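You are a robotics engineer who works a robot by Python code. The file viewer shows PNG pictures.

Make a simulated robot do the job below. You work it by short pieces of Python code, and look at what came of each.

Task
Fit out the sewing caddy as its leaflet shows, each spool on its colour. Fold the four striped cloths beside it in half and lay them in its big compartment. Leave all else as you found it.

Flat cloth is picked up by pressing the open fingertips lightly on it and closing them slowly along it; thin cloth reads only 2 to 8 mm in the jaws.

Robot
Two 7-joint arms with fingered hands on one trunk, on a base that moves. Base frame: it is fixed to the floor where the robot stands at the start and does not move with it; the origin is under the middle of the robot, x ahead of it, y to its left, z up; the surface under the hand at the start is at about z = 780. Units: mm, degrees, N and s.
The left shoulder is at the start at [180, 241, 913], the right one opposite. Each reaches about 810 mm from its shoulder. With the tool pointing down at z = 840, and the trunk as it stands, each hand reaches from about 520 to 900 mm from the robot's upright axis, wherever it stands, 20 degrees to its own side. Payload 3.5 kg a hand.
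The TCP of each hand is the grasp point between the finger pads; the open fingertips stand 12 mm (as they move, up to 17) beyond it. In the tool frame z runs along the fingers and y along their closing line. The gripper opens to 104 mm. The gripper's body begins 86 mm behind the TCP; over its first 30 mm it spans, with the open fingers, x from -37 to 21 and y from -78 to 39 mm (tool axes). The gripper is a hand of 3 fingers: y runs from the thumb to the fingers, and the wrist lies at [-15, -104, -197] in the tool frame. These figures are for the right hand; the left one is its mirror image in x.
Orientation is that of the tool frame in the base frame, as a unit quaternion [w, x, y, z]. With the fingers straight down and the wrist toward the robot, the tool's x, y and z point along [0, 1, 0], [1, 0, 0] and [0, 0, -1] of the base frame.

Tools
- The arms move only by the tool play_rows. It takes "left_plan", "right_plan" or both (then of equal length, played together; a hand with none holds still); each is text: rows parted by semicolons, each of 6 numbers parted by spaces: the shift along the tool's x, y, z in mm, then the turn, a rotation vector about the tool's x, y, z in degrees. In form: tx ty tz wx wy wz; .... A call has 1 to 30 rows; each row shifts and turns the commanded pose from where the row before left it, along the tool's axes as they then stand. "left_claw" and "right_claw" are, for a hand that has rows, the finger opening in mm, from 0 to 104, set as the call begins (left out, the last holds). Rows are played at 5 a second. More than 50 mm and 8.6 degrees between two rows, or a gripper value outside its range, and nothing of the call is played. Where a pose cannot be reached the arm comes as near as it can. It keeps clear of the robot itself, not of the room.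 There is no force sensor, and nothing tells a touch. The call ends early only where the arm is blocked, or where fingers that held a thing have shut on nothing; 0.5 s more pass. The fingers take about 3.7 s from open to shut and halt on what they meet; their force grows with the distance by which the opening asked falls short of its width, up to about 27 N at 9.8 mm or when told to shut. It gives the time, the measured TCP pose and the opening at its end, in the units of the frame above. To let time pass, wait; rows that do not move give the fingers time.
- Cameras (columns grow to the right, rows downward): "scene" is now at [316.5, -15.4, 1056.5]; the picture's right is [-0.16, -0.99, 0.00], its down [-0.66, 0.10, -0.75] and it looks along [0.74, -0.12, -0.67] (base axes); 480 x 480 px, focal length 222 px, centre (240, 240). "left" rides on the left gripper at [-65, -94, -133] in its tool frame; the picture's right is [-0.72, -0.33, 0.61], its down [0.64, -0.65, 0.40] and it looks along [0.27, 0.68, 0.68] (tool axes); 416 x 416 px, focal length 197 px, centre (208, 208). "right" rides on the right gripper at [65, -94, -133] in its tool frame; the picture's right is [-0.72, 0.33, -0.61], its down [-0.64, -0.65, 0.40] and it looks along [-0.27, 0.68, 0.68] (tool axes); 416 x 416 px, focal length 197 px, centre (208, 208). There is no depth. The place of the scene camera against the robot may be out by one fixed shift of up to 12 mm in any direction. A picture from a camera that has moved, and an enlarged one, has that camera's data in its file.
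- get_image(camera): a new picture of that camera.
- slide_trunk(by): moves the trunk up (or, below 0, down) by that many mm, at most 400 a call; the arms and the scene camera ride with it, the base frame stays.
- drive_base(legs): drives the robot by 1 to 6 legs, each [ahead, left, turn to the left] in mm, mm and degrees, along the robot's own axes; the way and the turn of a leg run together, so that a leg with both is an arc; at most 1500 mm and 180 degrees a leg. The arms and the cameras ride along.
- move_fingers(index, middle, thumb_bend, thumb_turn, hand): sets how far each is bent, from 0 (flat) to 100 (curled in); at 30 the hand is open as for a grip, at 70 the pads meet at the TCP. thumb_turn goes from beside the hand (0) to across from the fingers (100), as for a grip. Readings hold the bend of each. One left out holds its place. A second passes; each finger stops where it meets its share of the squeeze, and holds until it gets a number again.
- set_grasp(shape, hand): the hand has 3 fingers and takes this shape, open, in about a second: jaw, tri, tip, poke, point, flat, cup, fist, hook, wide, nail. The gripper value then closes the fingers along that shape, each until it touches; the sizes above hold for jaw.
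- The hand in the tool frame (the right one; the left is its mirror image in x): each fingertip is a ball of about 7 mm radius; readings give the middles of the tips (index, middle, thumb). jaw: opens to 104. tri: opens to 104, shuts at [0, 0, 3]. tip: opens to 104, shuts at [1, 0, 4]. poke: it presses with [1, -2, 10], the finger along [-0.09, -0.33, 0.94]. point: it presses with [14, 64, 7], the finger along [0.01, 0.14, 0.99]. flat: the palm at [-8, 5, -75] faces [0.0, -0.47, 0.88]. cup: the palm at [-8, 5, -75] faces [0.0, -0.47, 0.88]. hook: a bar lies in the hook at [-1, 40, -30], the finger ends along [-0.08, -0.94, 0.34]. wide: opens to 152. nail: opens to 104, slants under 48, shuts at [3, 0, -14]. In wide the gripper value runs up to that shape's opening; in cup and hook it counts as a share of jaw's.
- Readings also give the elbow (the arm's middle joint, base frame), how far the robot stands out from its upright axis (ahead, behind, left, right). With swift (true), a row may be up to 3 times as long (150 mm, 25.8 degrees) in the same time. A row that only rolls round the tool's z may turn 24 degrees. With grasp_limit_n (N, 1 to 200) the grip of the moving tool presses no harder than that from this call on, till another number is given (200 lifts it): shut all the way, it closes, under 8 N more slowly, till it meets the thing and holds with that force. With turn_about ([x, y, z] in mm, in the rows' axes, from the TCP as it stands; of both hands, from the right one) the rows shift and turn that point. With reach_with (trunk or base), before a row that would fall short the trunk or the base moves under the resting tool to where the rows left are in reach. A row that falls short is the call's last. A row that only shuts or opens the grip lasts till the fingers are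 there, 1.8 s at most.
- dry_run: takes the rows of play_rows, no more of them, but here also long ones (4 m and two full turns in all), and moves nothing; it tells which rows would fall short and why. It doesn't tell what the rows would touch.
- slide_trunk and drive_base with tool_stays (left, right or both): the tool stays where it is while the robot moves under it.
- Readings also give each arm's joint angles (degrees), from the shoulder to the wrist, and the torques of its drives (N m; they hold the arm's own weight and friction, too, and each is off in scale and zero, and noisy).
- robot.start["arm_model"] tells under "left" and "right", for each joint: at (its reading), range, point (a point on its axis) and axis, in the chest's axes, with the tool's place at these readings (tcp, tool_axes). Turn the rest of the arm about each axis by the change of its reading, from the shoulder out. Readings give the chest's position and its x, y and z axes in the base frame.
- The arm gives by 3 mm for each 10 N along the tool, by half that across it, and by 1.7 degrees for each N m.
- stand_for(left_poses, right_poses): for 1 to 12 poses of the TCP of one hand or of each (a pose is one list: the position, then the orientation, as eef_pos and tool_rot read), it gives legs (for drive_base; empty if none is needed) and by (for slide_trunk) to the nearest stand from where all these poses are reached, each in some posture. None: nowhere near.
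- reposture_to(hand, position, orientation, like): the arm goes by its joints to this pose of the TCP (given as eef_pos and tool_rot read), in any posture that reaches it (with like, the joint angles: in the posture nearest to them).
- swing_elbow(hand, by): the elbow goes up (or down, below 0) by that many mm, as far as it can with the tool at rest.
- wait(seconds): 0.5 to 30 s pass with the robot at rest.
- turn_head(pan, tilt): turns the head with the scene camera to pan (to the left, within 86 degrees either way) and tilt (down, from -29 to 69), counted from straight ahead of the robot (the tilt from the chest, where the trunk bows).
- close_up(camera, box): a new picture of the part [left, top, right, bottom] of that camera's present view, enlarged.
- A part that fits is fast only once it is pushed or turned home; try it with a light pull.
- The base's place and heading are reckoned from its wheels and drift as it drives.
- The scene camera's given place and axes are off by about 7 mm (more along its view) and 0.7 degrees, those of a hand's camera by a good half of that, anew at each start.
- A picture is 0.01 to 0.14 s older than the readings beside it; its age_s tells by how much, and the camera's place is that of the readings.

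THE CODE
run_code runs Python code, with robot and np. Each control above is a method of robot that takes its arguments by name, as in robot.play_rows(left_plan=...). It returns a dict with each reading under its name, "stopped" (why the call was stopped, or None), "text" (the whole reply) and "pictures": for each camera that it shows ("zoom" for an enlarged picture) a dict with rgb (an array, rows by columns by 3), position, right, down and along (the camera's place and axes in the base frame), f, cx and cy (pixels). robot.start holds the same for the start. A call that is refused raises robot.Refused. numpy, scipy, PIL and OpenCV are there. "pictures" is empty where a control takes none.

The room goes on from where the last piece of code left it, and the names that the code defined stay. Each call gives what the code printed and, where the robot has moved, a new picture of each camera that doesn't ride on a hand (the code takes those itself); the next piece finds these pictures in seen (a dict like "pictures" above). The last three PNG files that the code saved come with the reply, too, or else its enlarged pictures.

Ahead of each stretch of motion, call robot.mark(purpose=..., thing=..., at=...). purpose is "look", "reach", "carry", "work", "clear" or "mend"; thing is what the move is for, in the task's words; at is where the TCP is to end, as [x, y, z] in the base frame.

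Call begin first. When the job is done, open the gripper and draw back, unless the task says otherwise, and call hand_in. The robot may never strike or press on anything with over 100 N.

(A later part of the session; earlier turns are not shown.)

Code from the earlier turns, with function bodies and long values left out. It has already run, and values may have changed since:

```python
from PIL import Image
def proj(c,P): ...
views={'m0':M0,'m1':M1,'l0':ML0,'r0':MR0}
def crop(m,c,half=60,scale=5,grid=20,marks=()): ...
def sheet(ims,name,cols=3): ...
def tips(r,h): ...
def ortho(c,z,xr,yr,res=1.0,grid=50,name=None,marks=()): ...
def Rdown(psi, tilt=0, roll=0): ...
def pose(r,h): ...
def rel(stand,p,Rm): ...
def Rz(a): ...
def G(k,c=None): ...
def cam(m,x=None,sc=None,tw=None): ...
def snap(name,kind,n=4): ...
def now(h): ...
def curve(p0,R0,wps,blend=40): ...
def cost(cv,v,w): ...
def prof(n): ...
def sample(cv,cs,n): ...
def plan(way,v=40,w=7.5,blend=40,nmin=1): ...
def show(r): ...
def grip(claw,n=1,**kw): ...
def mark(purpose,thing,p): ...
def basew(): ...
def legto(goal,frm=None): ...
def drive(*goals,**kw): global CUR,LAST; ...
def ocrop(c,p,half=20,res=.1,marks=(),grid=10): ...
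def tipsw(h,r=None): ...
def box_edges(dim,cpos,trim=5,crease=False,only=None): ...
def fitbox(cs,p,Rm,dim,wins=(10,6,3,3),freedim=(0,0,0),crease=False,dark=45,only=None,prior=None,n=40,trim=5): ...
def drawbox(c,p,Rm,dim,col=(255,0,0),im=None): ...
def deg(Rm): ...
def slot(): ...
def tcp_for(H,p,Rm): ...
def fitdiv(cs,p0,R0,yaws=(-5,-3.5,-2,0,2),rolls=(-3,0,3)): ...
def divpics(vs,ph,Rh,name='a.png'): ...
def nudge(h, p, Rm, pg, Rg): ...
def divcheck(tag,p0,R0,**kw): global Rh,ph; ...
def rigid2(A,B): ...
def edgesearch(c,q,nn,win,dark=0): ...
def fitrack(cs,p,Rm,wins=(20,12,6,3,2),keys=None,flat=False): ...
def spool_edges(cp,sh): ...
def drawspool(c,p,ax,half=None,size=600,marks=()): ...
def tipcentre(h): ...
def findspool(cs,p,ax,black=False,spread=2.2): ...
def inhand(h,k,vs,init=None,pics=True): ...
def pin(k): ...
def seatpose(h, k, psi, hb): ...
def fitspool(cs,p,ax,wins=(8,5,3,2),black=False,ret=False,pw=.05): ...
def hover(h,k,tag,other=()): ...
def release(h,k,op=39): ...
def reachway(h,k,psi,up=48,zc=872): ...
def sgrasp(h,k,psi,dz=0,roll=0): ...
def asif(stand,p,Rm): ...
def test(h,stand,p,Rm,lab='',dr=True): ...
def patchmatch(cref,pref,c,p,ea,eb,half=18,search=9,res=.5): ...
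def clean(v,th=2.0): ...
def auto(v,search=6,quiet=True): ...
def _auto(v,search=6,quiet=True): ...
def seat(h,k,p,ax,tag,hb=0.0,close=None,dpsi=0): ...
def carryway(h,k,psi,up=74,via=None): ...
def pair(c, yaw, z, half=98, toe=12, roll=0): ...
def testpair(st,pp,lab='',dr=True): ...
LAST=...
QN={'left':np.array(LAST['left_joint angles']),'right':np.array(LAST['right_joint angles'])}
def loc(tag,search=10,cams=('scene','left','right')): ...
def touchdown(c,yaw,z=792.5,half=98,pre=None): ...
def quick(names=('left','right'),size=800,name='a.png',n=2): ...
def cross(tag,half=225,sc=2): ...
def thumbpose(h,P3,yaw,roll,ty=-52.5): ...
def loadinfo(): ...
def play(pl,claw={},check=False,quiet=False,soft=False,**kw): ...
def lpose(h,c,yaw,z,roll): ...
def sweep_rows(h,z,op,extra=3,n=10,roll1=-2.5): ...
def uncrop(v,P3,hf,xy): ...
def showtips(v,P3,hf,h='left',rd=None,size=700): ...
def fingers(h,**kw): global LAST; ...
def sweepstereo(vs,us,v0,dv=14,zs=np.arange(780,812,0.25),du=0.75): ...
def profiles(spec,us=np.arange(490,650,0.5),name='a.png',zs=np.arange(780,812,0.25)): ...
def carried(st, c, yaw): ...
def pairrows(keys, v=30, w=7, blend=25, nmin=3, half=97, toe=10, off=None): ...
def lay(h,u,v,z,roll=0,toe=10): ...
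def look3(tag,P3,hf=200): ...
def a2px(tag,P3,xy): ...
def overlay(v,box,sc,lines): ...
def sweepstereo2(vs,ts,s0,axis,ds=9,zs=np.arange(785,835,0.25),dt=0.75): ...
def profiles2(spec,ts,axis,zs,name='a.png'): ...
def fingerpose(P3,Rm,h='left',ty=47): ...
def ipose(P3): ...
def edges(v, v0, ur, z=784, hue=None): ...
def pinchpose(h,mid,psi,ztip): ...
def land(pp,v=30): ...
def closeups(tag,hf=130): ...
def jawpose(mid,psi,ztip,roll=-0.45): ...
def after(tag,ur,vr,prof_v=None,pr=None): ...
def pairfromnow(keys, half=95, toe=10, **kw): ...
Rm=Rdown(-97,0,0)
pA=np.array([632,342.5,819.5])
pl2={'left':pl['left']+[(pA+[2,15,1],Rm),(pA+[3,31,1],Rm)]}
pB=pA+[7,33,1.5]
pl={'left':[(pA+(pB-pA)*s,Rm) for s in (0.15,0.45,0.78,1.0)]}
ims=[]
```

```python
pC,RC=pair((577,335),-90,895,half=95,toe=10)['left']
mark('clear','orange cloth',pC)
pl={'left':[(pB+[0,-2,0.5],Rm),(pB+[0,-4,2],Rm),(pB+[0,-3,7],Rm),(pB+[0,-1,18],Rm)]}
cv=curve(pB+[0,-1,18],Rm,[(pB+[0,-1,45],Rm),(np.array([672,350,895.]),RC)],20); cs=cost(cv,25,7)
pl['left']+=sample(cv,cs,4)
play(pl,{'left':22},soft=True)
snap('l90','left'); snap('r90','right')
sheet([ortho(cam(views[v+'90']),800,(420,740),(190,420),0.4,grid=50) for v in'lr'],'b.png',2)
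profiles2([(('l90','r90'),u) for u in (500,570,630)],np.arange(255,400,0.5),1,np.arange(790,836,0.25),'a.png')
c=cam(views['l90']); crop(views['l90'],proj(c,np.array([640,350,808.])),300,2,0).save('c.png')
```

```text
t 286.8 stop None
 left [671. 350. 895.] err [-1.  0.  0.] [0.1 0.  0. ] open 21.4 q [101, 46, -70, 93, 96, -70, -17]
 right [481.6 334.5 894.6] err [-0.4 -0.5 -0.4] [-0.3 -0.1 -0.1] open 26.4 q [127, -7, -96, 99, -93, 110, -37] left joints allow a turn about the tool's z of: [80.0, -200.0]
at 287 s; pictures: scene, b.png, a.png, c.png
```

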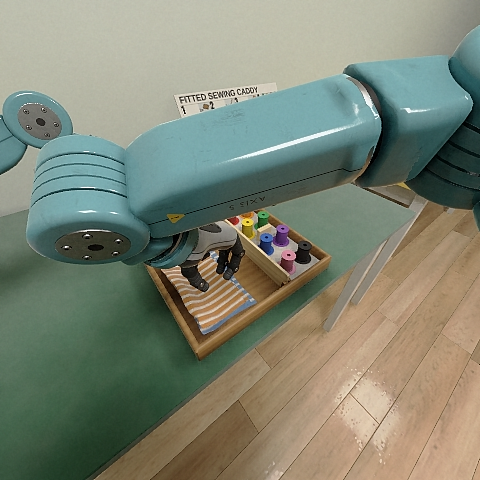

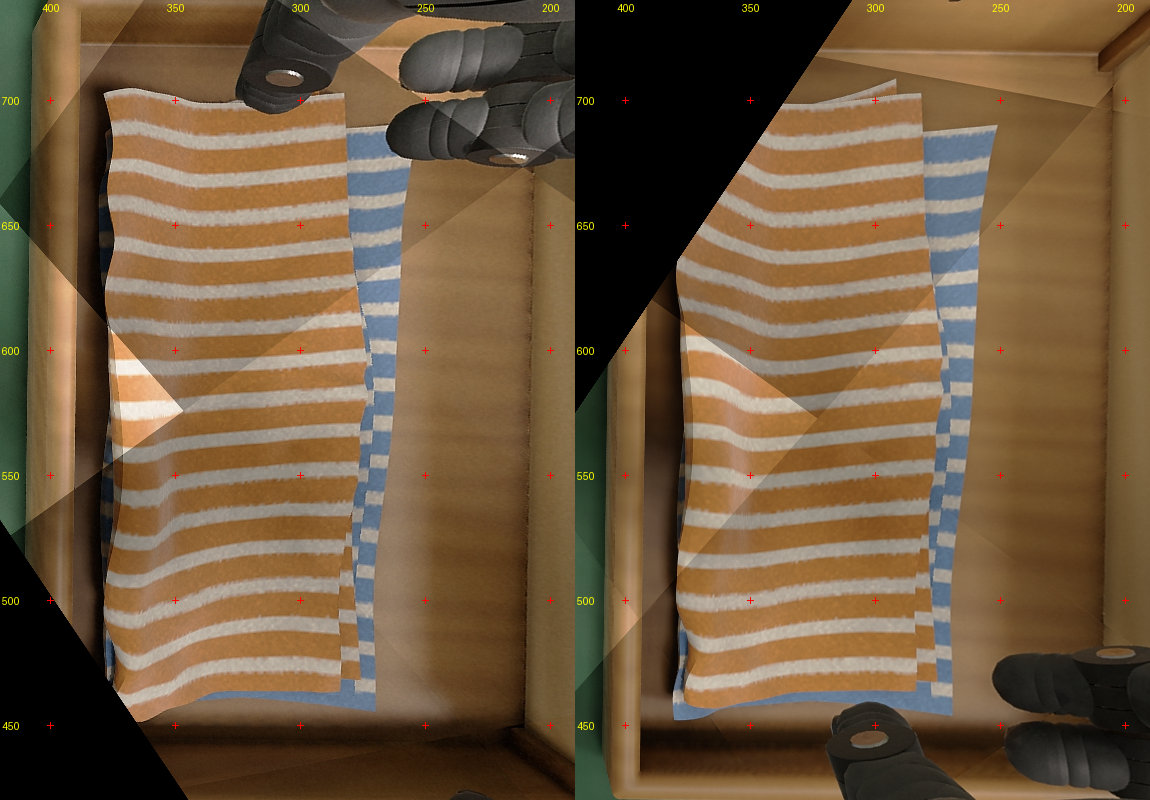

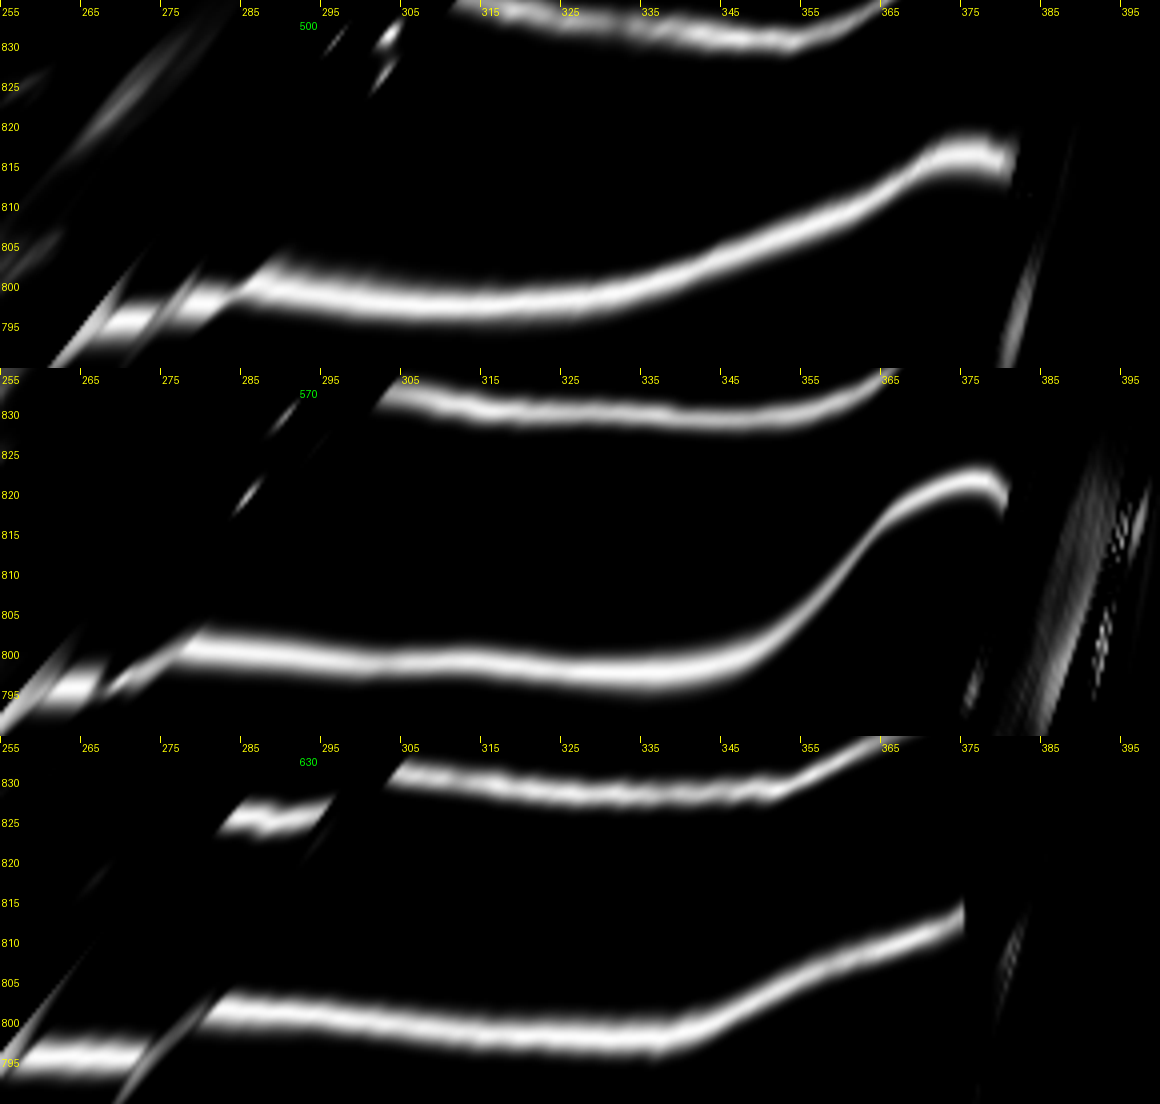

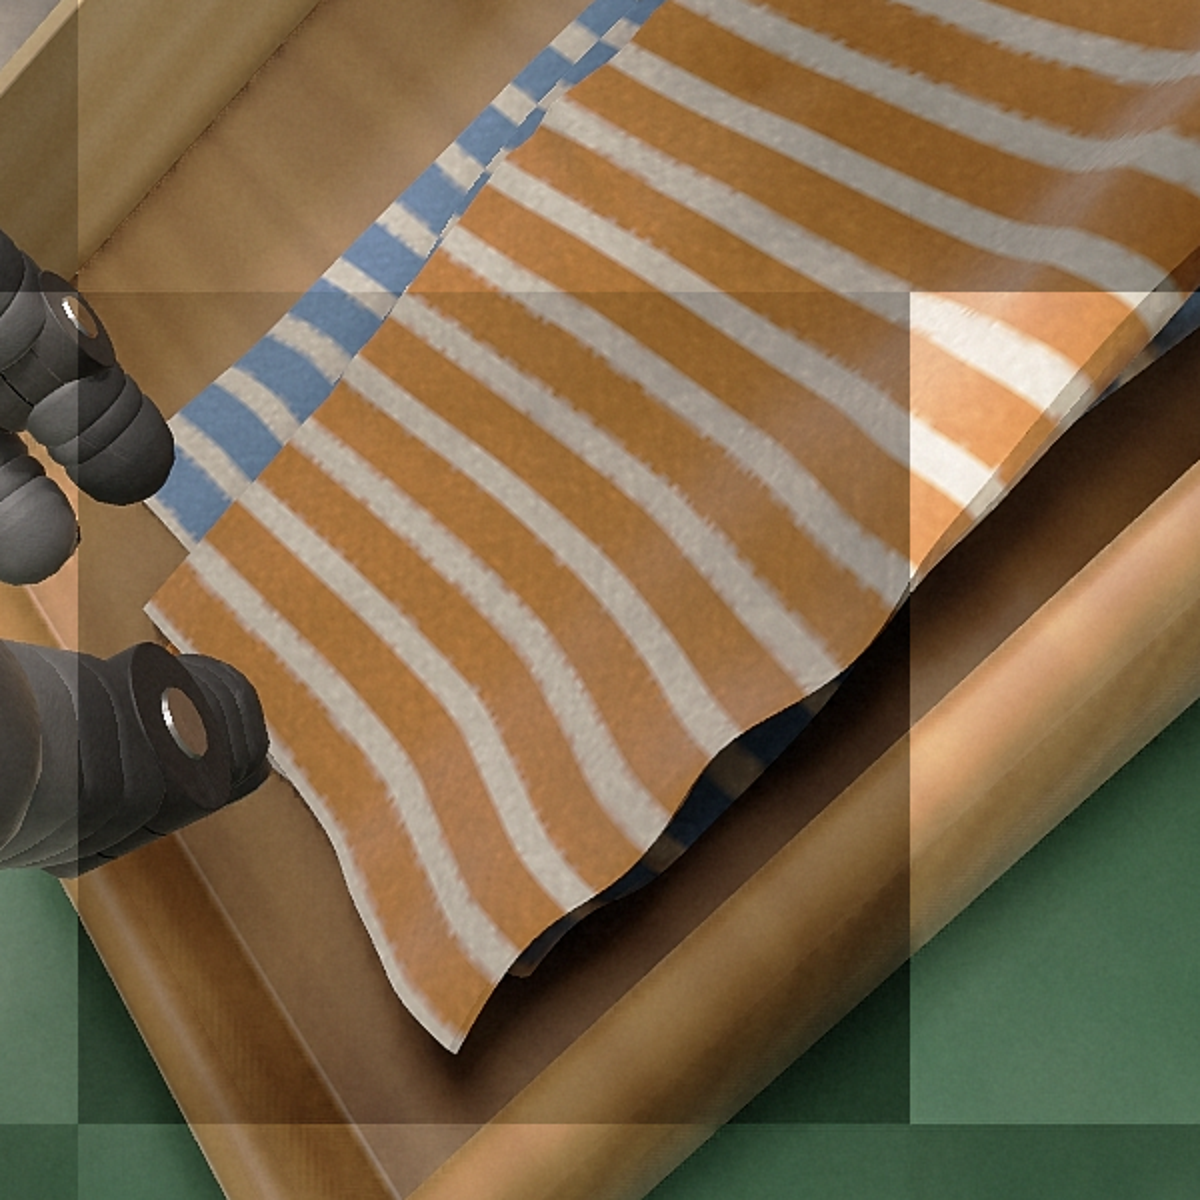

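```python
for t in range(50,91):
    v='l%d'%t
    if v in views:
        rd=views[v]['rd']
        try:
            s=''
            for h in('left','right'):
                T_=np.array(rd[h+'_fingertips']); s+=f" {h[0]} z {pose(rd,h)[0][2]:.0f} bend {[int(b) for b in rd[h+'_bend']]} op {rd[h+'_opening']}"
            print(t,rd['t'],s, 'rgb' in views[v])
        except Exception as e: print(t,e)
```

```text
50 158.6  l z 792 bend [43, 44, 43, 99] op 70.1 r z 820 bend [70, 71, 69, 100] op 4.3 True
51 160.7  l z 791 bend [66, 62, 62, 100] op 21.1 r z 821 bend [70, 71, 69, 100] op 4.3 True
52 165.3  l z 798 bend [35, 35, 35, 97] op 90.2 r z 820 bend [70, 71, 69, 100] op 4.3 True
53 167.4  l z 793 bend [50, 50, 50, 100] op 51.8 r z 821 bend [70, 71, 69, 100] op 4.3 True
54 170.1  l z 792 bend [74, 73, 55, 100] op 12.7 r z 821 bend [70, 71, 69, 100] op 4.3 True
55 172.3  l z 820 bend [70, 71, 70, 100] op 0.0 r z 821 bend [70, 71, 69, 100] op 4.3 True
56 177.1  l z 792 bend [33, 33, 18, 98] op 97.7 r z 820 bend [70, 71, 69, 100] op 4.3 True
57 181.1  l z 792 bend [31, 31, 30, 97] op 101.4 r z 821 bend [70, 71, 69, 100] op 4.3 True
58 184.2  l z 797 bend [68, 67, 33, 97] op 55.2 r z 820 bend [70, 71, 69, 100] op 4.3 True
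59 186.3  l z 792 bend [68, 67, 55, 100] op 30.4 r z 821 bend [70, 71, 69, 100] op 4.3 True
60 187.6  l z 792 bend [67, 67, 75, 100] op 0.3 r z 821 bend [70, 71, 69, 100] op 4.3 True
61 190.8  l z 822 bend [71, 72, 71, 100] op 0.0 r z 821 bend [70, 71, 69, 100] op 4.3 True
62 192.6  l z 945 bend [70, 74, 71, 100] op 0.0 r z 944 bend [70, 71, 69, 100] op 4.3 True
63 198.9  l z 958 bend [70, 74, 71, 100] op 0.0 r z 957 bend [70, 71, 69, 100] op 4.3 True
64 203.7  l z 903 bend [70, 74, 71, 100] op 0.0 r z 898 bend [70, 71, 69, 100] op 4.3 True
65 206.6  l z 832 bend [70, 74, 71, 100] op 0.0 r z 820 bend [70, 71, 69, 100] op 4.3 True
66 207.8  l z 825 bend [70, 74, 71, 100] op 0.0 r z 815 bend [70, 71, 69, 100] op 4.3 True
67 211.6  l z 880 bend [50, 51, 52, 100] op 50.5 r z 900 bend [55, 54, 55, 100] op 40.6 True
68 216.4  l z 852 bend [39, 39, 38, 99] op 82.2 r z 929 bend [50, 50, 51, 100] op 49.3 True
69 218.4  l z 810 bend [39, 39, 38, 99] op 81.8 r z 929 bend [50, 50, 51, 100] op 49.3 True
70 219.5  l z 812 bend [39, 39, 38, 99] op 82.2 r z 929 bend [50, 50, 51, 100] op 49.3 True
71 222.7  l z 849 bend [39, 39, 38, 99] op 82.2 r z 929 bend [50, 50, 51, 100] op 49.3 True
72 229.6  l z 894 bend [67, 67, 35, 98] op 55.8 r z 894 bend [67, 66, 34, 97] op 55.8 True
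73 231.6  l z 792 bend [67, 67, 35, 98] op 55.8 r z 794 bend [67, 66, 34, 97] op 55.8 True
74 234.4  l z 793 bend [67, 67, 52, 100] op 33.5 r z 794 bend [67, 67, 49, 100] op 38.8 True
75 237.5  l z 791 bend [68, 67, 63, 100] op 9.6 r z 793 bend [68, 67, 64, 100] op 5.6 True
76 242.9  l z 822 bend [71, 71, 70, 100] op 0.0 r z 822 bend [70, 71, 70, 100] op 0.0 True
77 249.0  l z 798 bend [36, 35, 35, 98] op 89.3 r z 799 bend [35, 35, 35, 98] op 90.5 True
78 251.4  l z 791 bend [36, 35, 37, 98] op 87.4 r z 793 bend [45, 45, 45, 99] op 65.4 True
79 253.9  l z 792 bend [64, 62, 60, 100] op 24.8 r z 794 bend [51, 51, 48, 100] op 53.3 True
80 257.3  l z 792 bend [68, 67, 60, 100] op 16.7 r z 803 bend [66, 67, 34, 98] op 55.2 True
81 260.6  l z 792 bend [66, 67, 73, 100] op 0.3 r z 794 bend [67, 67, 48, 100] op 36.3 True
82 262.0  l z 792 bend [66, 67, 73, 100] op 0.3 r z 793 bend [67, 67, 75, 100] op 1.6 True
83 267.3  l z 822 bend [70, 73, 69, 100] op 0.0 r z 824 bend [71, 73, 69, 100] op 0.3 True
84 273.7  l z 939 bend [70, 74, 71, 100] op 0.0 r z 939 bend [71, 73, 69, 100] op 0.3 True
85 277.9  l z 820 bend [70, 74, 71, 100] op 0.0 r z 820 bend [71, 73, 69, 100] op 0.3 True
86 281.1  l z 895 bend [61, 61, 60, 100] op 26.4 r z 894 bend [60, 61, 60, 100] op 26.4 True
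87 281.1  l z 895 bend [61, 61, 60, 100] op 26.4 r z 894 bend [60, 61, 60, 100] op 26.4 True
88 283.5  l z 819 bend [65, 67, 74, 100] op 0.6 r z 895 bend [60, 61, 60, 100] op 26.4 True
89 284.8  l z 820 bend [65, 67, 74, 100] op 0.3 r z 895 bend [60, 61, 60, 100] op 26.4 True
90 286.8  l z 895 bend [61, 62, 62, 100] op 21.4 r z 895 bend [60, 61, 60, 100] op 26.4 True
at 287 s; pictures: none, as the robot has not moved
```

```python
from PIL import ImageDraw
def strip(tags,name,hf=230,cols=4,sz=400):
    ims=[]
    for t,v,h in tags:
        c=cam(views[v+str(t)]); rd=views[v+str(t)]['rd']
        m=views[v+str(t)]
        Q,tt=G(m['stand'],None)
        P=np.array([Q@p+tt for p in tips(rd,h)])
        q=np.clip(proj(c,(P[:2].mean(0)+P[2])/2),hf,1664-hf); im=crop(m,q,hf,1,0).resize((sz,sz),Image.LANCZOS); ImageDraw.Draw(im).text((4,4),f'{t} {v}cam {h}',fill=(0,255,0)); ims.append(im)
    sheet(ims,name,cols)
strip([(t,'l','left') for t in (73,74,75,76,77,78,79,80,81,82,83)],'a.png')
strip([(t,'r','right') for t in (73,74,75,76,77,78,79,80,81,82,83)],'b.png')
strip([(t,'l','left') for t in (52,53,54,55,56,57,58,59,60,61)],'c.png')
```

```text
at 287 s; pictures: a.png, b.png, c.png
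```

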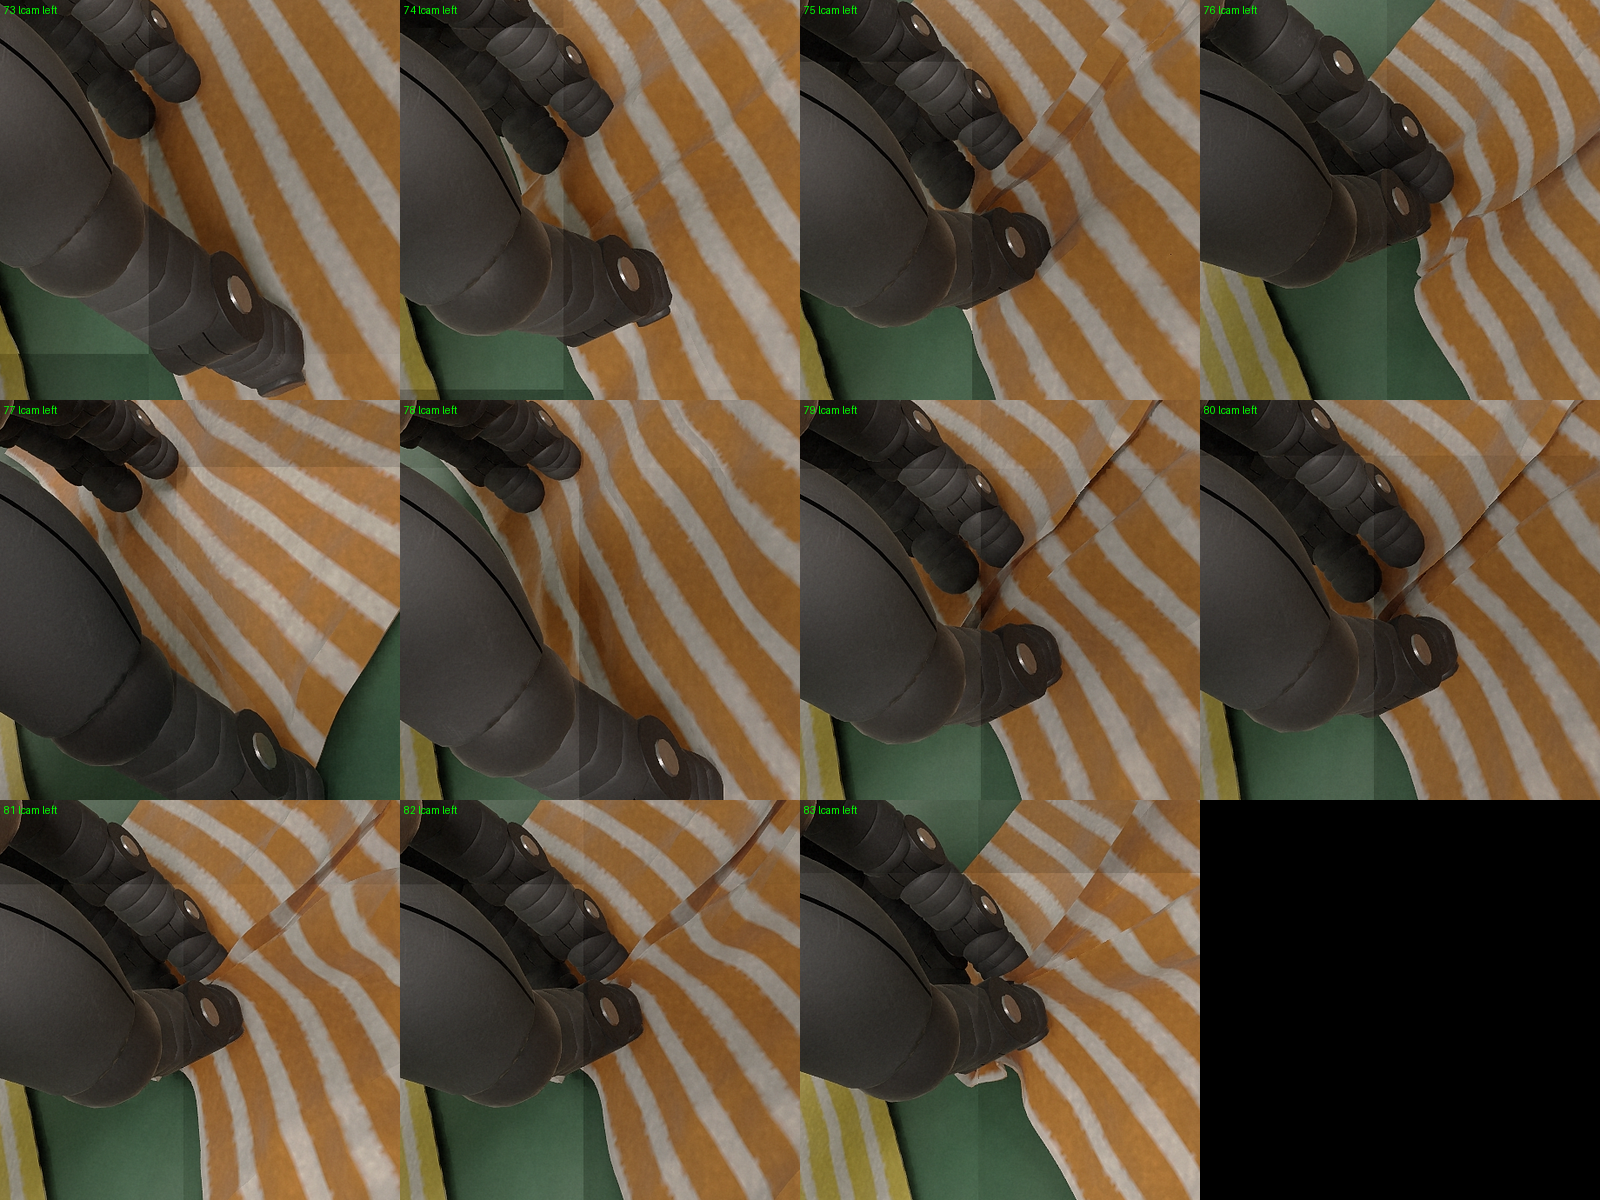

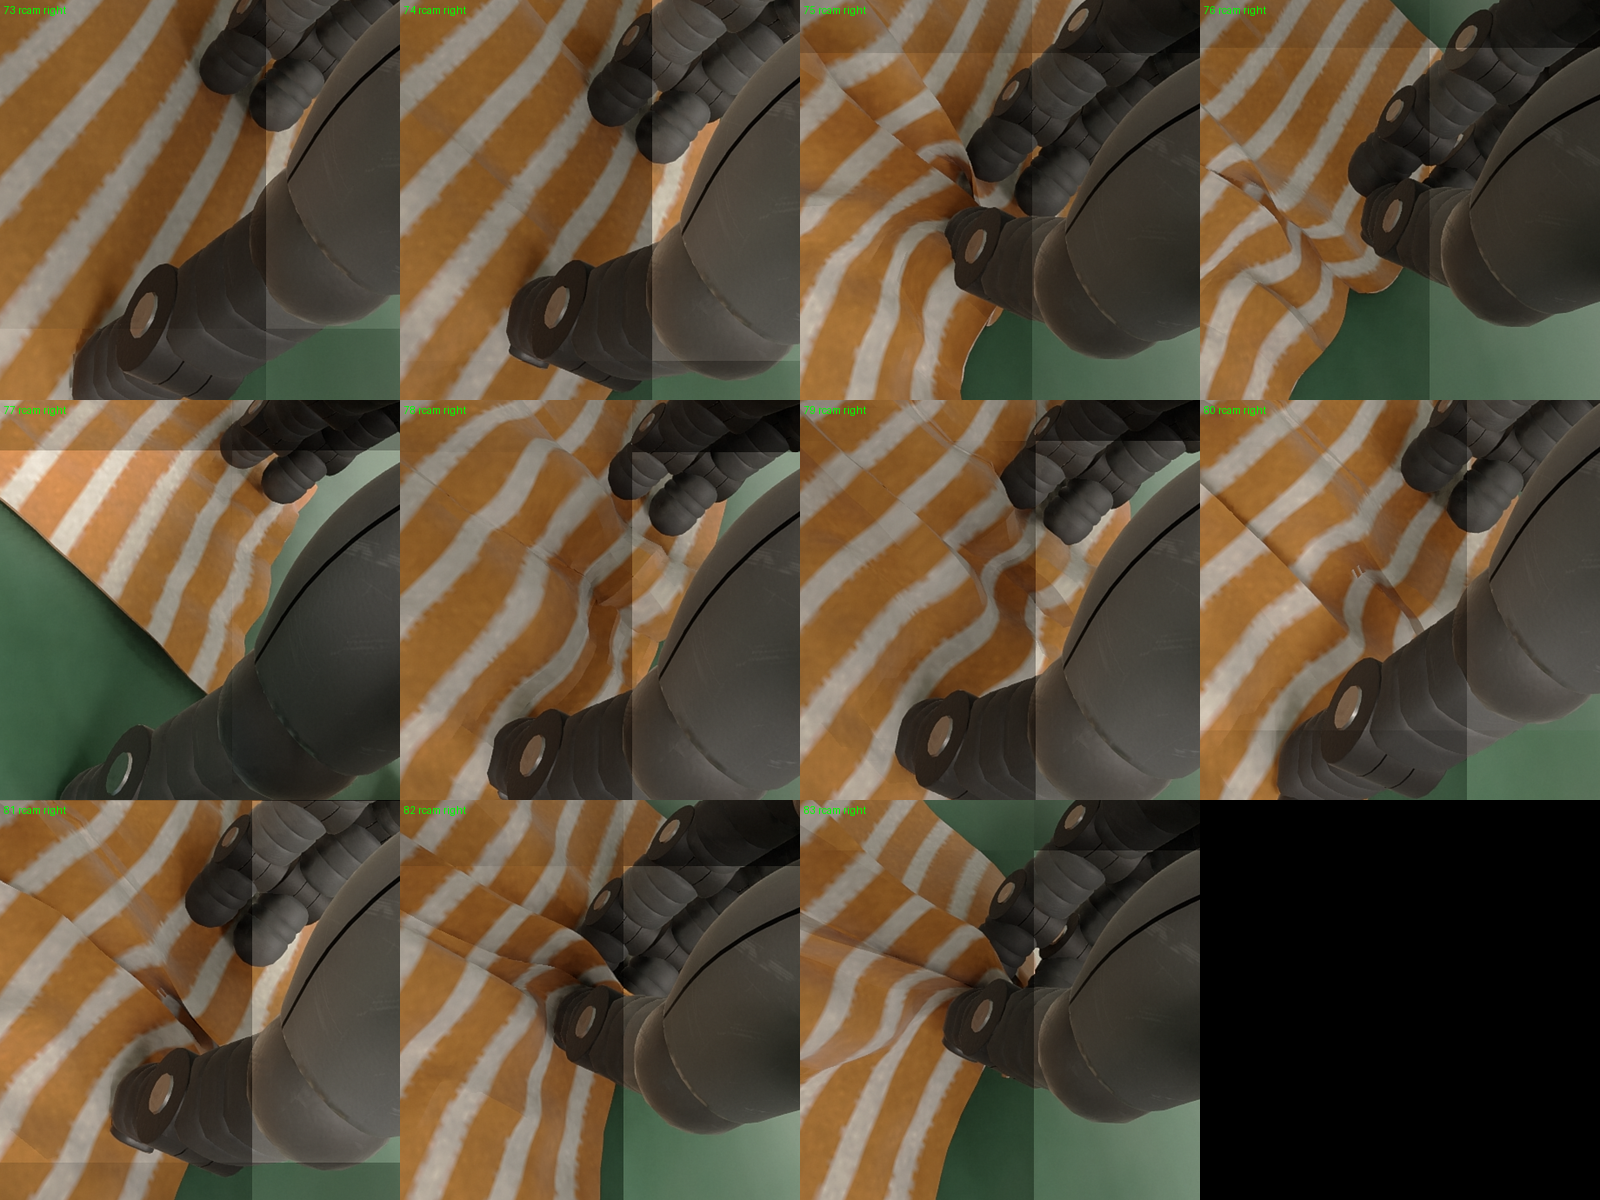

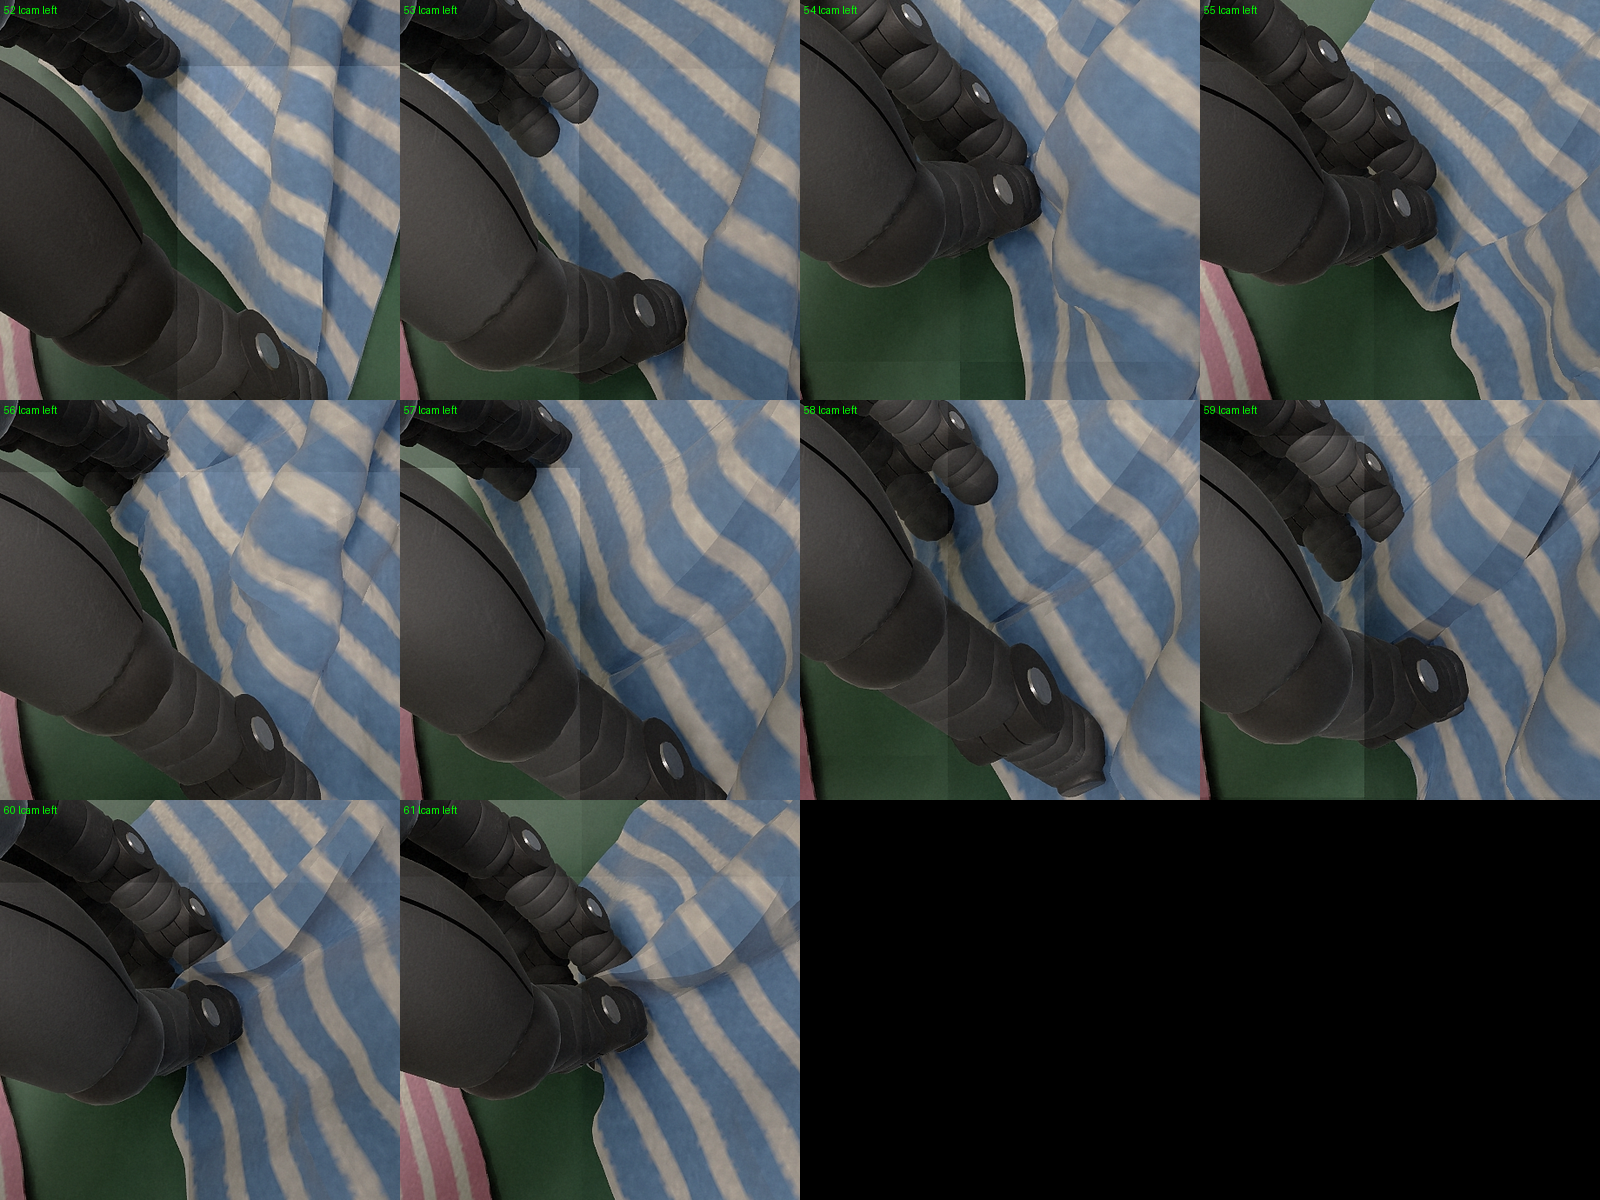

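```python
for t in (77,78,79,80,81,82,73,74,75,68,67,86,88):
    rd=views['l%d'%t]['rd']
    for h in('left','right'):
        print(t,h[0],[int(b) for b in rd[h+'_bend']][:3],rd[h+'_fingertips'],np.round(tipsw(h,rd)[:,2],1))
```

```text
77 l [36, 35, 35] [[-5.7, 52.3, 3.8], [10.6, 51.8, 3.9], [-0.9, -54.1, 2.9]] [800.9 801.3 787.2]
77 r [35, 35, 35] [[6.0, 52.2, 4.1], [-10.7, 51.3, 4.3], [-0.2, -52.9, 3.3]] [801.6 801.8 788.6]
78 l [36, 35, 37] [[-5.7, 52.3, 3.8], [10.6, 51.8, 3.9], [-0.2, -53.0, 3.2]] [788.  788.  787.3]
78 r [45, 45, 45] [[6.0, 39.9, 3.7], [-11.7, 41.0, 4.4], [0.4, -40.6, 3.2]] [790.1 789.4 789.8]
79 l [64, 62, 60] [[-5.0, 16.1, 4.3], [11.0, 19.3, 3.0], [-0.3, -19.0, 1.2]] [787.5 788.9 790.2]
79 r [51, 51, 48] [[6.1, 31.5, 4.4], [-11.2, 32.6, 3.7], [-0.4, -38.8, 2.7]] [789.7 790.4 790.8]
80 l [68, 67, 60] [[-5.8, 10.7, 3.7], [11.0, 10.9, 4.0], [-0.1, -19.6, 2.5]] [788.3 788.  789.2]
80 r [66, 67, 34] [[5.7, 11.4, 4.2], [-11.4, 11.5, 4.5], [0.5, -58.5, 1.5]] [799.  798.7 801.1]
81 l [66, 67, 73] [[-6.6, 11.5, 4.0], [11.0, 10.9, 4.0], [-1.8, -3.2, 1.2]] [788.  788.1 790.7]
81 r [67, 67, 48] [[6.4, 10.8, 4.1], [-11.4, 11.5, 4.5], [-0.7, -40.3, 2.5]] [790.5 790.2 790.7]
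82 l [66, 67, 73] [[-6.6, 11.5, 4.0], [11.0, 10.9, 4.0], [-1.8, -3.2, 1.2]] [788.1 788.2 790.8]
82 r [67, 67, 75] [[6.4, 10.8, 4.1], [-11.4, 11.5, 4.5], [0.0, -4.1, 0.4]] [789.7 789.3 792.8]
73 l [67, 67, 35] [[-5.1, 10.6, 3.9], [11.0, 10.3, 4.0], [0.3, -59.2, 1.2]] [788.2 788.1 788.2]
73 r [67, 66, 34] [[5.4, 11.4, 4.0], [-11.1, 11.9, 4.3], [0.4, -59.6, 0.1]] [790.  789.8 790.5]
74 l [67, 67, 52] [[-5.1, 10.6, 3.9], [11.0, 10.3, 4.0], [0.8, -36.4, 3.5]] [789.3 789.3 788.2]
74 r [67, 67, 49] [[5.4, 11.4, 4.0], [-11.1, 11.9, 4.3], [-0.9, -41.6, 3.2]] [790.6 790.4 789.4]
75 l [68, 67, 63] [[-4.8, 9.8, 4.7], [11.0, 10.3, 4.0], [-0.5, -13.6, 2.4]] [787.1 787.8 788.5]
75 r [68, 67, 64] [[6.3, 9.9, 3.7], [-10.4, 11.1, 4.0], [0.8, -10.1, 0.8]] [790.1 789.9 792. ]
68 l [39, 39, 38] [[-6.0, 46.8, 4.1], [11.9, 47.1, 3.9], [0.5, -48.3, 2.8]] [840.8 841.  857. ]
68 r [50, 50, 51] [[5.7, 33.2, 3.8], [-10.2, 33.2, 3.9], [-0.2, -33.6, 2.5]] [925.5 925.4 927. ]
67 l [50, 51, 52] [[-6.2, 33.6, 4.8], [11.9, 32.8, 5.1], [-1.1, -33.8, 3.1]] [875.3 875.  877.2]
67 r [55, 54, 55] [[5.8, 27.1, 4.3], [-11.7, 27.4, 3.8], [0.1, -28.6, 3.4]] [895.3 895.8 896. ]
86 l [61, 61, 60] [[-6.1, 18.9, 4.0], [10.8, 19.3, 4.1], [-0.6, -19.8, 3.3]] [890.7 890.6 891.4]
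86 r [60, 61, 60] [[6.0, 18.9, 4.1], [-11.1, 19.3, 3.9], [0.4, -20.6, 3.3]] [890.4 890.6 891. ]
88 l [65, 67, 74] [[-6.4, 11.5, 4.3], [10.6, 9.8, 3.5], [-2.8, -3.0, 1.0]] [814.8 815.6 818.1]
88 r [60, 61, 60] [[6.0, 18.9, 4.1], [-11.1, 19.3, 3.9], [0.4, -20.6, 3.3]] [890.6 890.8 891.2]
at 287 s; pictures: none, as the robot has not moved
```

```python
for t in (72,78,83,84,85):
    m=views['l%d'%t]; rd=m['rd']; Q,tt=G(m['stand'],None)
    x,y,hd=rd['robot x, y, heading']; print(t,'base',np.round(Q@[x,y,0]+tt),hd+11.5)
    for h in('left','right'):
        p,Rm=pose(rd,h); pw=Q@p+tt; Rw=Q@Rm
        print('  ',h,np.round(pw),'psi',round(np.degrees(np.arctan2(Rw[1,1],Rw[0,1]))),[k_ for k_ in rd.get(h+'_joints',rd.get(h+'_joint_angles',[]))],rd[h+'_elbow'])
print([k_ for k_ in LAST]); print(QN)
```

```text
72 base [102. 584.   0.] -0.09999999999999964
   left [872. 679. 894.] psi -8 [] [689.0, 718.0, 1053.0]
   right [861. 485. 894.] psi 1 [] [574.1, 189.0, 1088.0]
78 base [102. 584.   0.] -0.09999999999999964
   left [813. 682. 791.] psi -5 [] [688.0, 779.0, 998.0]
   right [828. 493. 793.] psi 5 [] [568.0, 161.0, 1046.0]
83 base [102. 584.   0.] -0.09999999999999964
   left [823. 681. 822.] psi -5 [] [690.0, 772.0, 1011.0]
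   right [853. 494. 824.] psi 5 [] [574.0, 177.0, 1055.0]
84 base [ 95. 587.   0.] -38.1
   left [673. 384. 939.] psi -100 [] [781.0, 590.0, 1038.0]
   right [482. 384. 939.] psi -80 [] [352.0, 172.0, 1172.0]
85 base [ 95. 587.   0.] -38.1
   left [672. 346. 820.] psi -100 [] [776.0, 591.0, 979.0]
   right [482. 346. 820.] psi -80 [] [372.0, 147.0, 1072.0]
['stopped', 'text', 't', 'left_eef_pos', 'left_tool_rot', 'left_opening', 'left_shape', 'left_bend', 'left_fingertips', 'left_joint angles', 'left_joint torques', 'left_elbow', 'right_eef_pos', 'right_tool_rot', 'right_opening', 'right_shape', 'right_bend', 'right_fingertips', 'right_joint angles', 'right_joint torques', 'right_elbow', "left joints allow a turn about the tool's z of", 'trunk travel left (down, up)', 'robot x, y, heading', 'stands out', 'chest position', 'chest axes', 'head pan, tilt', 'pictures']
{'left': array([119.9,  36.6, -93.8, 115.3,  66.2, -75.2,  71. ]), 'right': array([ 119.6,   38.1,  -93.5,  116. , -113.9,   75.2, -109.6])}
at 287 s; pictures: none, as the robot has not moved
```

```python
for t in (50,60,62,63,78):
    m=views['l%d'%t]; rd=m['rd']; Q,tt=G(m['stand'],None)
    x,y,hd=rd['robot x, y, heading']; print(t,'base',np.round(Q@[x,y,0]+tt),hd+11.5,rd['stands out'],rd['trunk travel left (down, up)'],rd['chest position'])
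    for h in('left','right'):
        p,Rm=pose(rd,h); pw=Q@p+tt; Rw=Q@Rm
        print('  ',h,np.round(pw),'psi',round(np.degrees(np.arctan2(Rw[1,1],Rw[0,1]))),np.round(rd[h+'_joint angles']),rd[h+'_elbow'])
print(LAST['stands out'],LAST['trunk travel left (down, up)'],LAST['chest position'])
print([ (j['range']) for j in robot.start['arm_model']['left']['joints']] if 'joints' in robot.start['arm_model']['left'] else robot.start['arm_model']['left'])
```

```text
50 base [  6. 586.   0.] 0.40000000000000036 [630.0, 240.0, 470.0, 460.0] [-136.0, 618.0] [224.8, 538.4, 1042.3]
   left [559. 685. 792.] psi -15 [ 107.   38. -100.  118.   49.  -68.   74.] [573.0, 881.0, 1032.0]
   right [545. 489. 820.] psi 9 [ 111.   38.  -98.  122. -128.   76.  -98.] [416.0, 90.0, 1048.0]
60 base [  6. 586.   0.] 0.40000000000000036 [600.0, 240.0, 440.0, 460.0] [-137.0, 617.0] [224.6, 538.3, 1042.8]
   left [550. 674. 792.] psi -4 [105.  33. -98. 119.  46. -79.  87.] [580.0, 858.0, 1024.0]
   right [545. 489. 821.] psi 9 [ 111.   38.  -98.  122. -128.   76.  -98.] [416.0, 90.0, 1049.1]
62 base [  6. 586.   0.] 0.40000000000000036 [590.0, 240.0, 460.0, 470.0] [-137.0, 617.0] [224.8, 538.4, 1043.2]
   left [541. 680. 945.] psi -10 [121.  36. -85. 118.  71. -85.  72.] [568.0, 874.0, 1103.0]
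   right [540. 486. 944.] psi 10 [ 123.   38.  -87.  120. -108.   84. -107.] [404.0, 90.0, 1109.0]
63 base [ 93. 588.   0.] -38.1 [690.0, 240.0, 450.0, 300.0] [-137.0, 617.0] [276.6, 466.4, 1042.7]
   left [673. 287. 958.] psi -100 [113.  33. -76.  75. 102. -73. -19.] [752.0, 493.0, 1070.0]
   right [479. 287. 957.] psi -80 [ 141.    0. -101.   98.  -84.  102.  -48.] [289.0, 121.0, 1202.0]
78 base [102. 584.   0.] -0.09999999999999964 [800.0, 240.0, 390.0, 380.0] [-137.0, 617.0] [320.6, 523.1, 1043.1]
   left [813. 682. 791.] psi -5 [ 99.  22. -86.  74.  52. -65.  55.] [688.0, 779.0, 998.0]
   right [828. 493. 793.] psi 5 [ 110.   17. -106.   68. -113.   53. -122.] [568.0, 161.0, 1046.0]
[640.0, 240.0, 510.0, 300.0] [-137.0, 618.0] [283.1, 468.7, 1042.3]
{'at': [158.77, 53.63, -74.44, 122.16, 103.25, -104.82, 70.64], 'range': [[-66.0, 170.0], [-23.0, 147.0], [-147.0, 147.0], [2.0, 144.0], [-164.0, 164.0], [-115.0, 115.0], [-172.0, 172.0]], 'point': [[20.0, 173.5, 0.0], [20.0, 240.5, 0.0], [39.4, 313.4, 50.0], [85.6, 466.9, 190.3], [83.5, 396.5, 251.9], [66.8, 223.8, 327.7], [116.1, 223.8, 303.4]], 'axis': [[0.0, -1.0, 0.0], [-0.9321, 0.0, 0.3621], [-0.2147, -0.8052, -0.5528], [0.9762, -0.1591, -0.1475], [0.0882, 0.9122, -0.4001], [-0.4167, -0.3311, -0.8466], [-0.8972, 0.0, 0.4416]], 'slides': [False, False, False, False, False, False, False], 'tcp': [248.9, 208.8, 198.7], 'tool_axes': [[0.0002, 1.0, 0.0005], [0.8926, -0.0004, 0.4508], [0.4508, 0.0003, -0.8926]]}
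at 287 s; pictures: none, as the robot has not moved
```

```python
pp=pair((555,889),0,791,half=97,toe=5)
for st in [(60,600,25),(40,640,20),(30,680,15),(20,720,10),(40,700,8),(50,640,10),(60,600,15)]:
    testpair(st,pp,str(st))
```

```text
(60, 600, 25) 
   left rel [612. 141. 791.] e 0 q [108, 44, -100, 103, 65, -50, 40] elbow [ 211. 1143. 1034.]
   right rel [530. -35. 791.] e 0 q [109, 15, -101, 111, -125, 97, -63] elbow [ 568.  518. 1039.]
   every row is in reach
(40, 640, 20) 
   left rel [602. 149. 791.] e 0 q [108, 45, -100, 107, 61, -53, 48] elbow [ 229. 1173. 1035.]
   right rel [536. -33. 791.] e 0 q [109, 16, -101, 111, -127, 93, -68] elbow [ 540.  507. 1039.]
   every row is in reach
(30, 680, 15) 
   left rel [586. 160. 791.] e 0 q [108, 48, -101, 113, 56, -57, 57] elbow [ 254. 1202. 1036.]
   right rel [536. -28. 791.] e 0 q [109, 17, -101, 111, -128, 90, -72] elbow [ 517.  500. 1040.]
   every row is in reach
(20, 720, 10) 
   left rel [573. 169. 791.] e 0 q [109, 50, -101, 117, 53, -60, 64] elbow [ 281. 1226. 1036.]
   right rel [539. -22. 791.] e 0 q [109, 17, -101, 111, -129, 87, -77] elbow [ 489.  495. 1040.]
   every row is in reach
(40, 700, 8) 
   left rel [550. 212. 791.] e 0 q [109, 59, -102, 123, 52, -60, 63] elbow [ 277. 1223. 1036.]
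   right rel [523.  19. 791.] e 0 q [109, 10, -101, 109, -128, 88, -75] elbow [ 502.  497. 1040.]
   every row is in reach
(50, 640, 10) 
   left rel [557. 253. 791.] e 0 q [109, 65, -102, 120, 57, -54, 52] elbow [ 239. 1184. 1036.]
   right rel [524.  62. 791.] e 0 q [108, 1, -100, 100, -126, 90, -73] elbow [ 511.  499. 1038.]
   every row is in reach
(60, 600, 15) 
   left rel [578. 245. 791.] e 0 q [109, 62, -102, 114, 62, -51, 43] elbow [ 217. 1154. 1036.]
   right rel [528.  57. 791.] e 0 q [108, 1, -100, 98, -125, 92, -70] elbow [ 530.  503. 1038.]
   every row is in reach
at 287 s; pictures: scene
```

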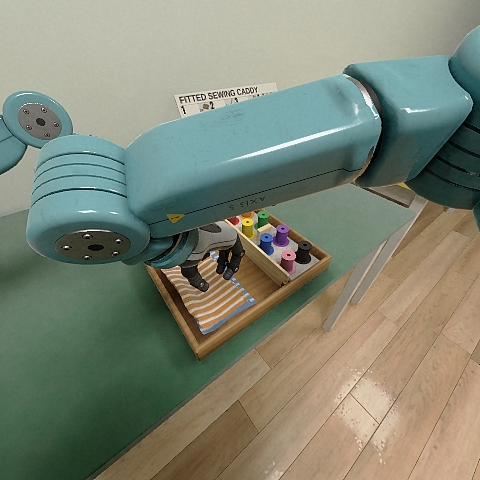

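```python
st=(78,594,27)
testpair(st,pp,str(st))
for h in('left','right'):
    p,Rm_=rel(basew(),*now(h)); print(h,np.round(Rz(st[2])@p+[st[0],st[1],0]))
mark('reach','pink cloth',(555,889,895))
drive(st)
loc('91')
sheet([ortho(cam(views[v+'91']),784,(380,760),(700,1080),0.72,grid=50) for v in'mlr'],'a.png',3)
```

```text
(78, 594, 27) 
   left rel [603. 133. 791.] e 0 q [108, 44, -100, 105, 65, -50, 40] elbow [ 210. 1142. 1035.]
   right rel [515. -40. 791.] e 0 q [108, 15, -101, 114, -125, 99, -59] elbow [ 589.  529. 1038.]
   every row is in reach
left [ 536. 1016.  895.]
right [470. 838. 895.]
t 290.1 stop None
 left [ 543.9 1006.6  895.2] err [0. 0. 0.] [0. 0. 0.] open 21.4 q [101, 46, -70, 93, 96, -70, -16]
 right [474.6 828.9 894.7] err [0. 0. 0.] [0. 0. 0.] open 26.4 q [127, -7, -96, 99, -93, 110, -37]
base [ 80.5 594.9  26. ] [302.0, 586.5, 1042.3] [640.0, 240.0, 510.0, 300.0]
base [ 80.5 594.9  26. ] [-2.7  4.9  0.1] {'m91': 0, 'l91': 0, 'r91': 1}
at 290 s; pictures: scene, a.png
```

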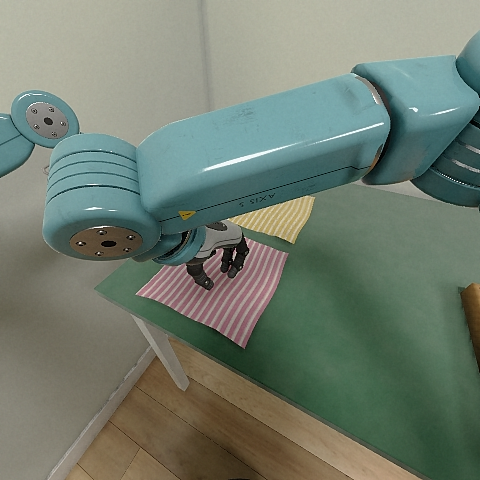

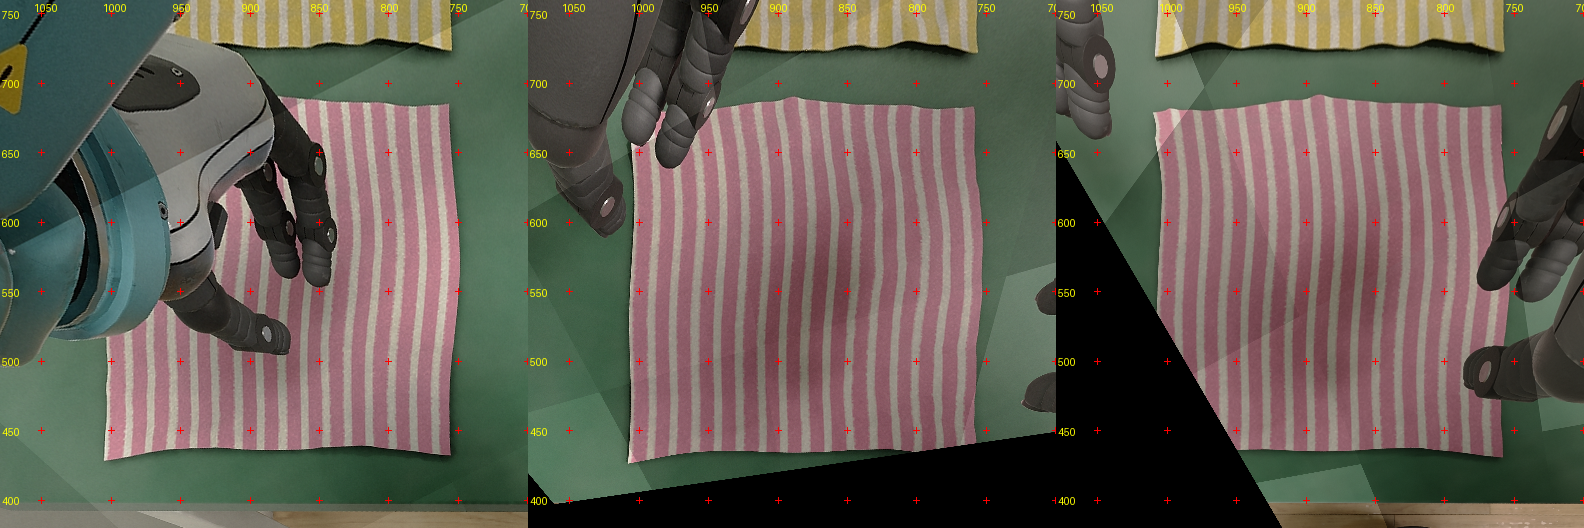

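```python
sheet([ortho(cam(views[v+'91']),784,(410,710),(735,1035),0.4,grid=25) for v in'lr'],'a.png',2)
for v0 in (775,785,795,885,965,975,985):
    print(v0,[edges(v+'91',v0,(405,705)) for v in 'mlr'])
profiles2([(('l91','r91'),v) for v in (795,885,955)],np.arange(480,640,0.5),0,np.arange(772,800,0.25),'b.png')
```

```text
775 [(np.float64(434.5), np.float64(684.75)), (np.float64(438.75), np.float64(683.0)), (np.float64(569.5), np.float64(684.25))]
785 [(np.float64(435.75), np.float64(684.5)), (np.float64(437.5), np.float64(682.75)), (np.float64(501.0), np.float64(684.0))]
795 [(np.float64(437.0), np.float64(685.5)), (np.float64(436.0), np.float64(683.0)), (np.float64(435.5), np.float64(684.25))]
885 [(np.float64(436.25), np.float64(505.5)), (np.float64(434.5), np.float64(690.25)), (np.float64(435.5), np.float64(691.25))]
965 [(np.float64(435.75), np.float64(541.0)), (np.float64(434.25), np.float64(655.25)), (np.float64(462.0), np.float64(681.75))]
975 [(np.float64(434.0), np.float64(531.25)), (np.float64(433.0), np.float64(640.0)), (np.float64(479.0), np.float64(681.25))]
985 [(np.float64(431.75), np.float64(526.25)), (np.float64(431.25), np.float64(642.25)), (np.float64(496.25), np.float64(681.75))]
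at 290 s; pictures: a.png, b.png
```

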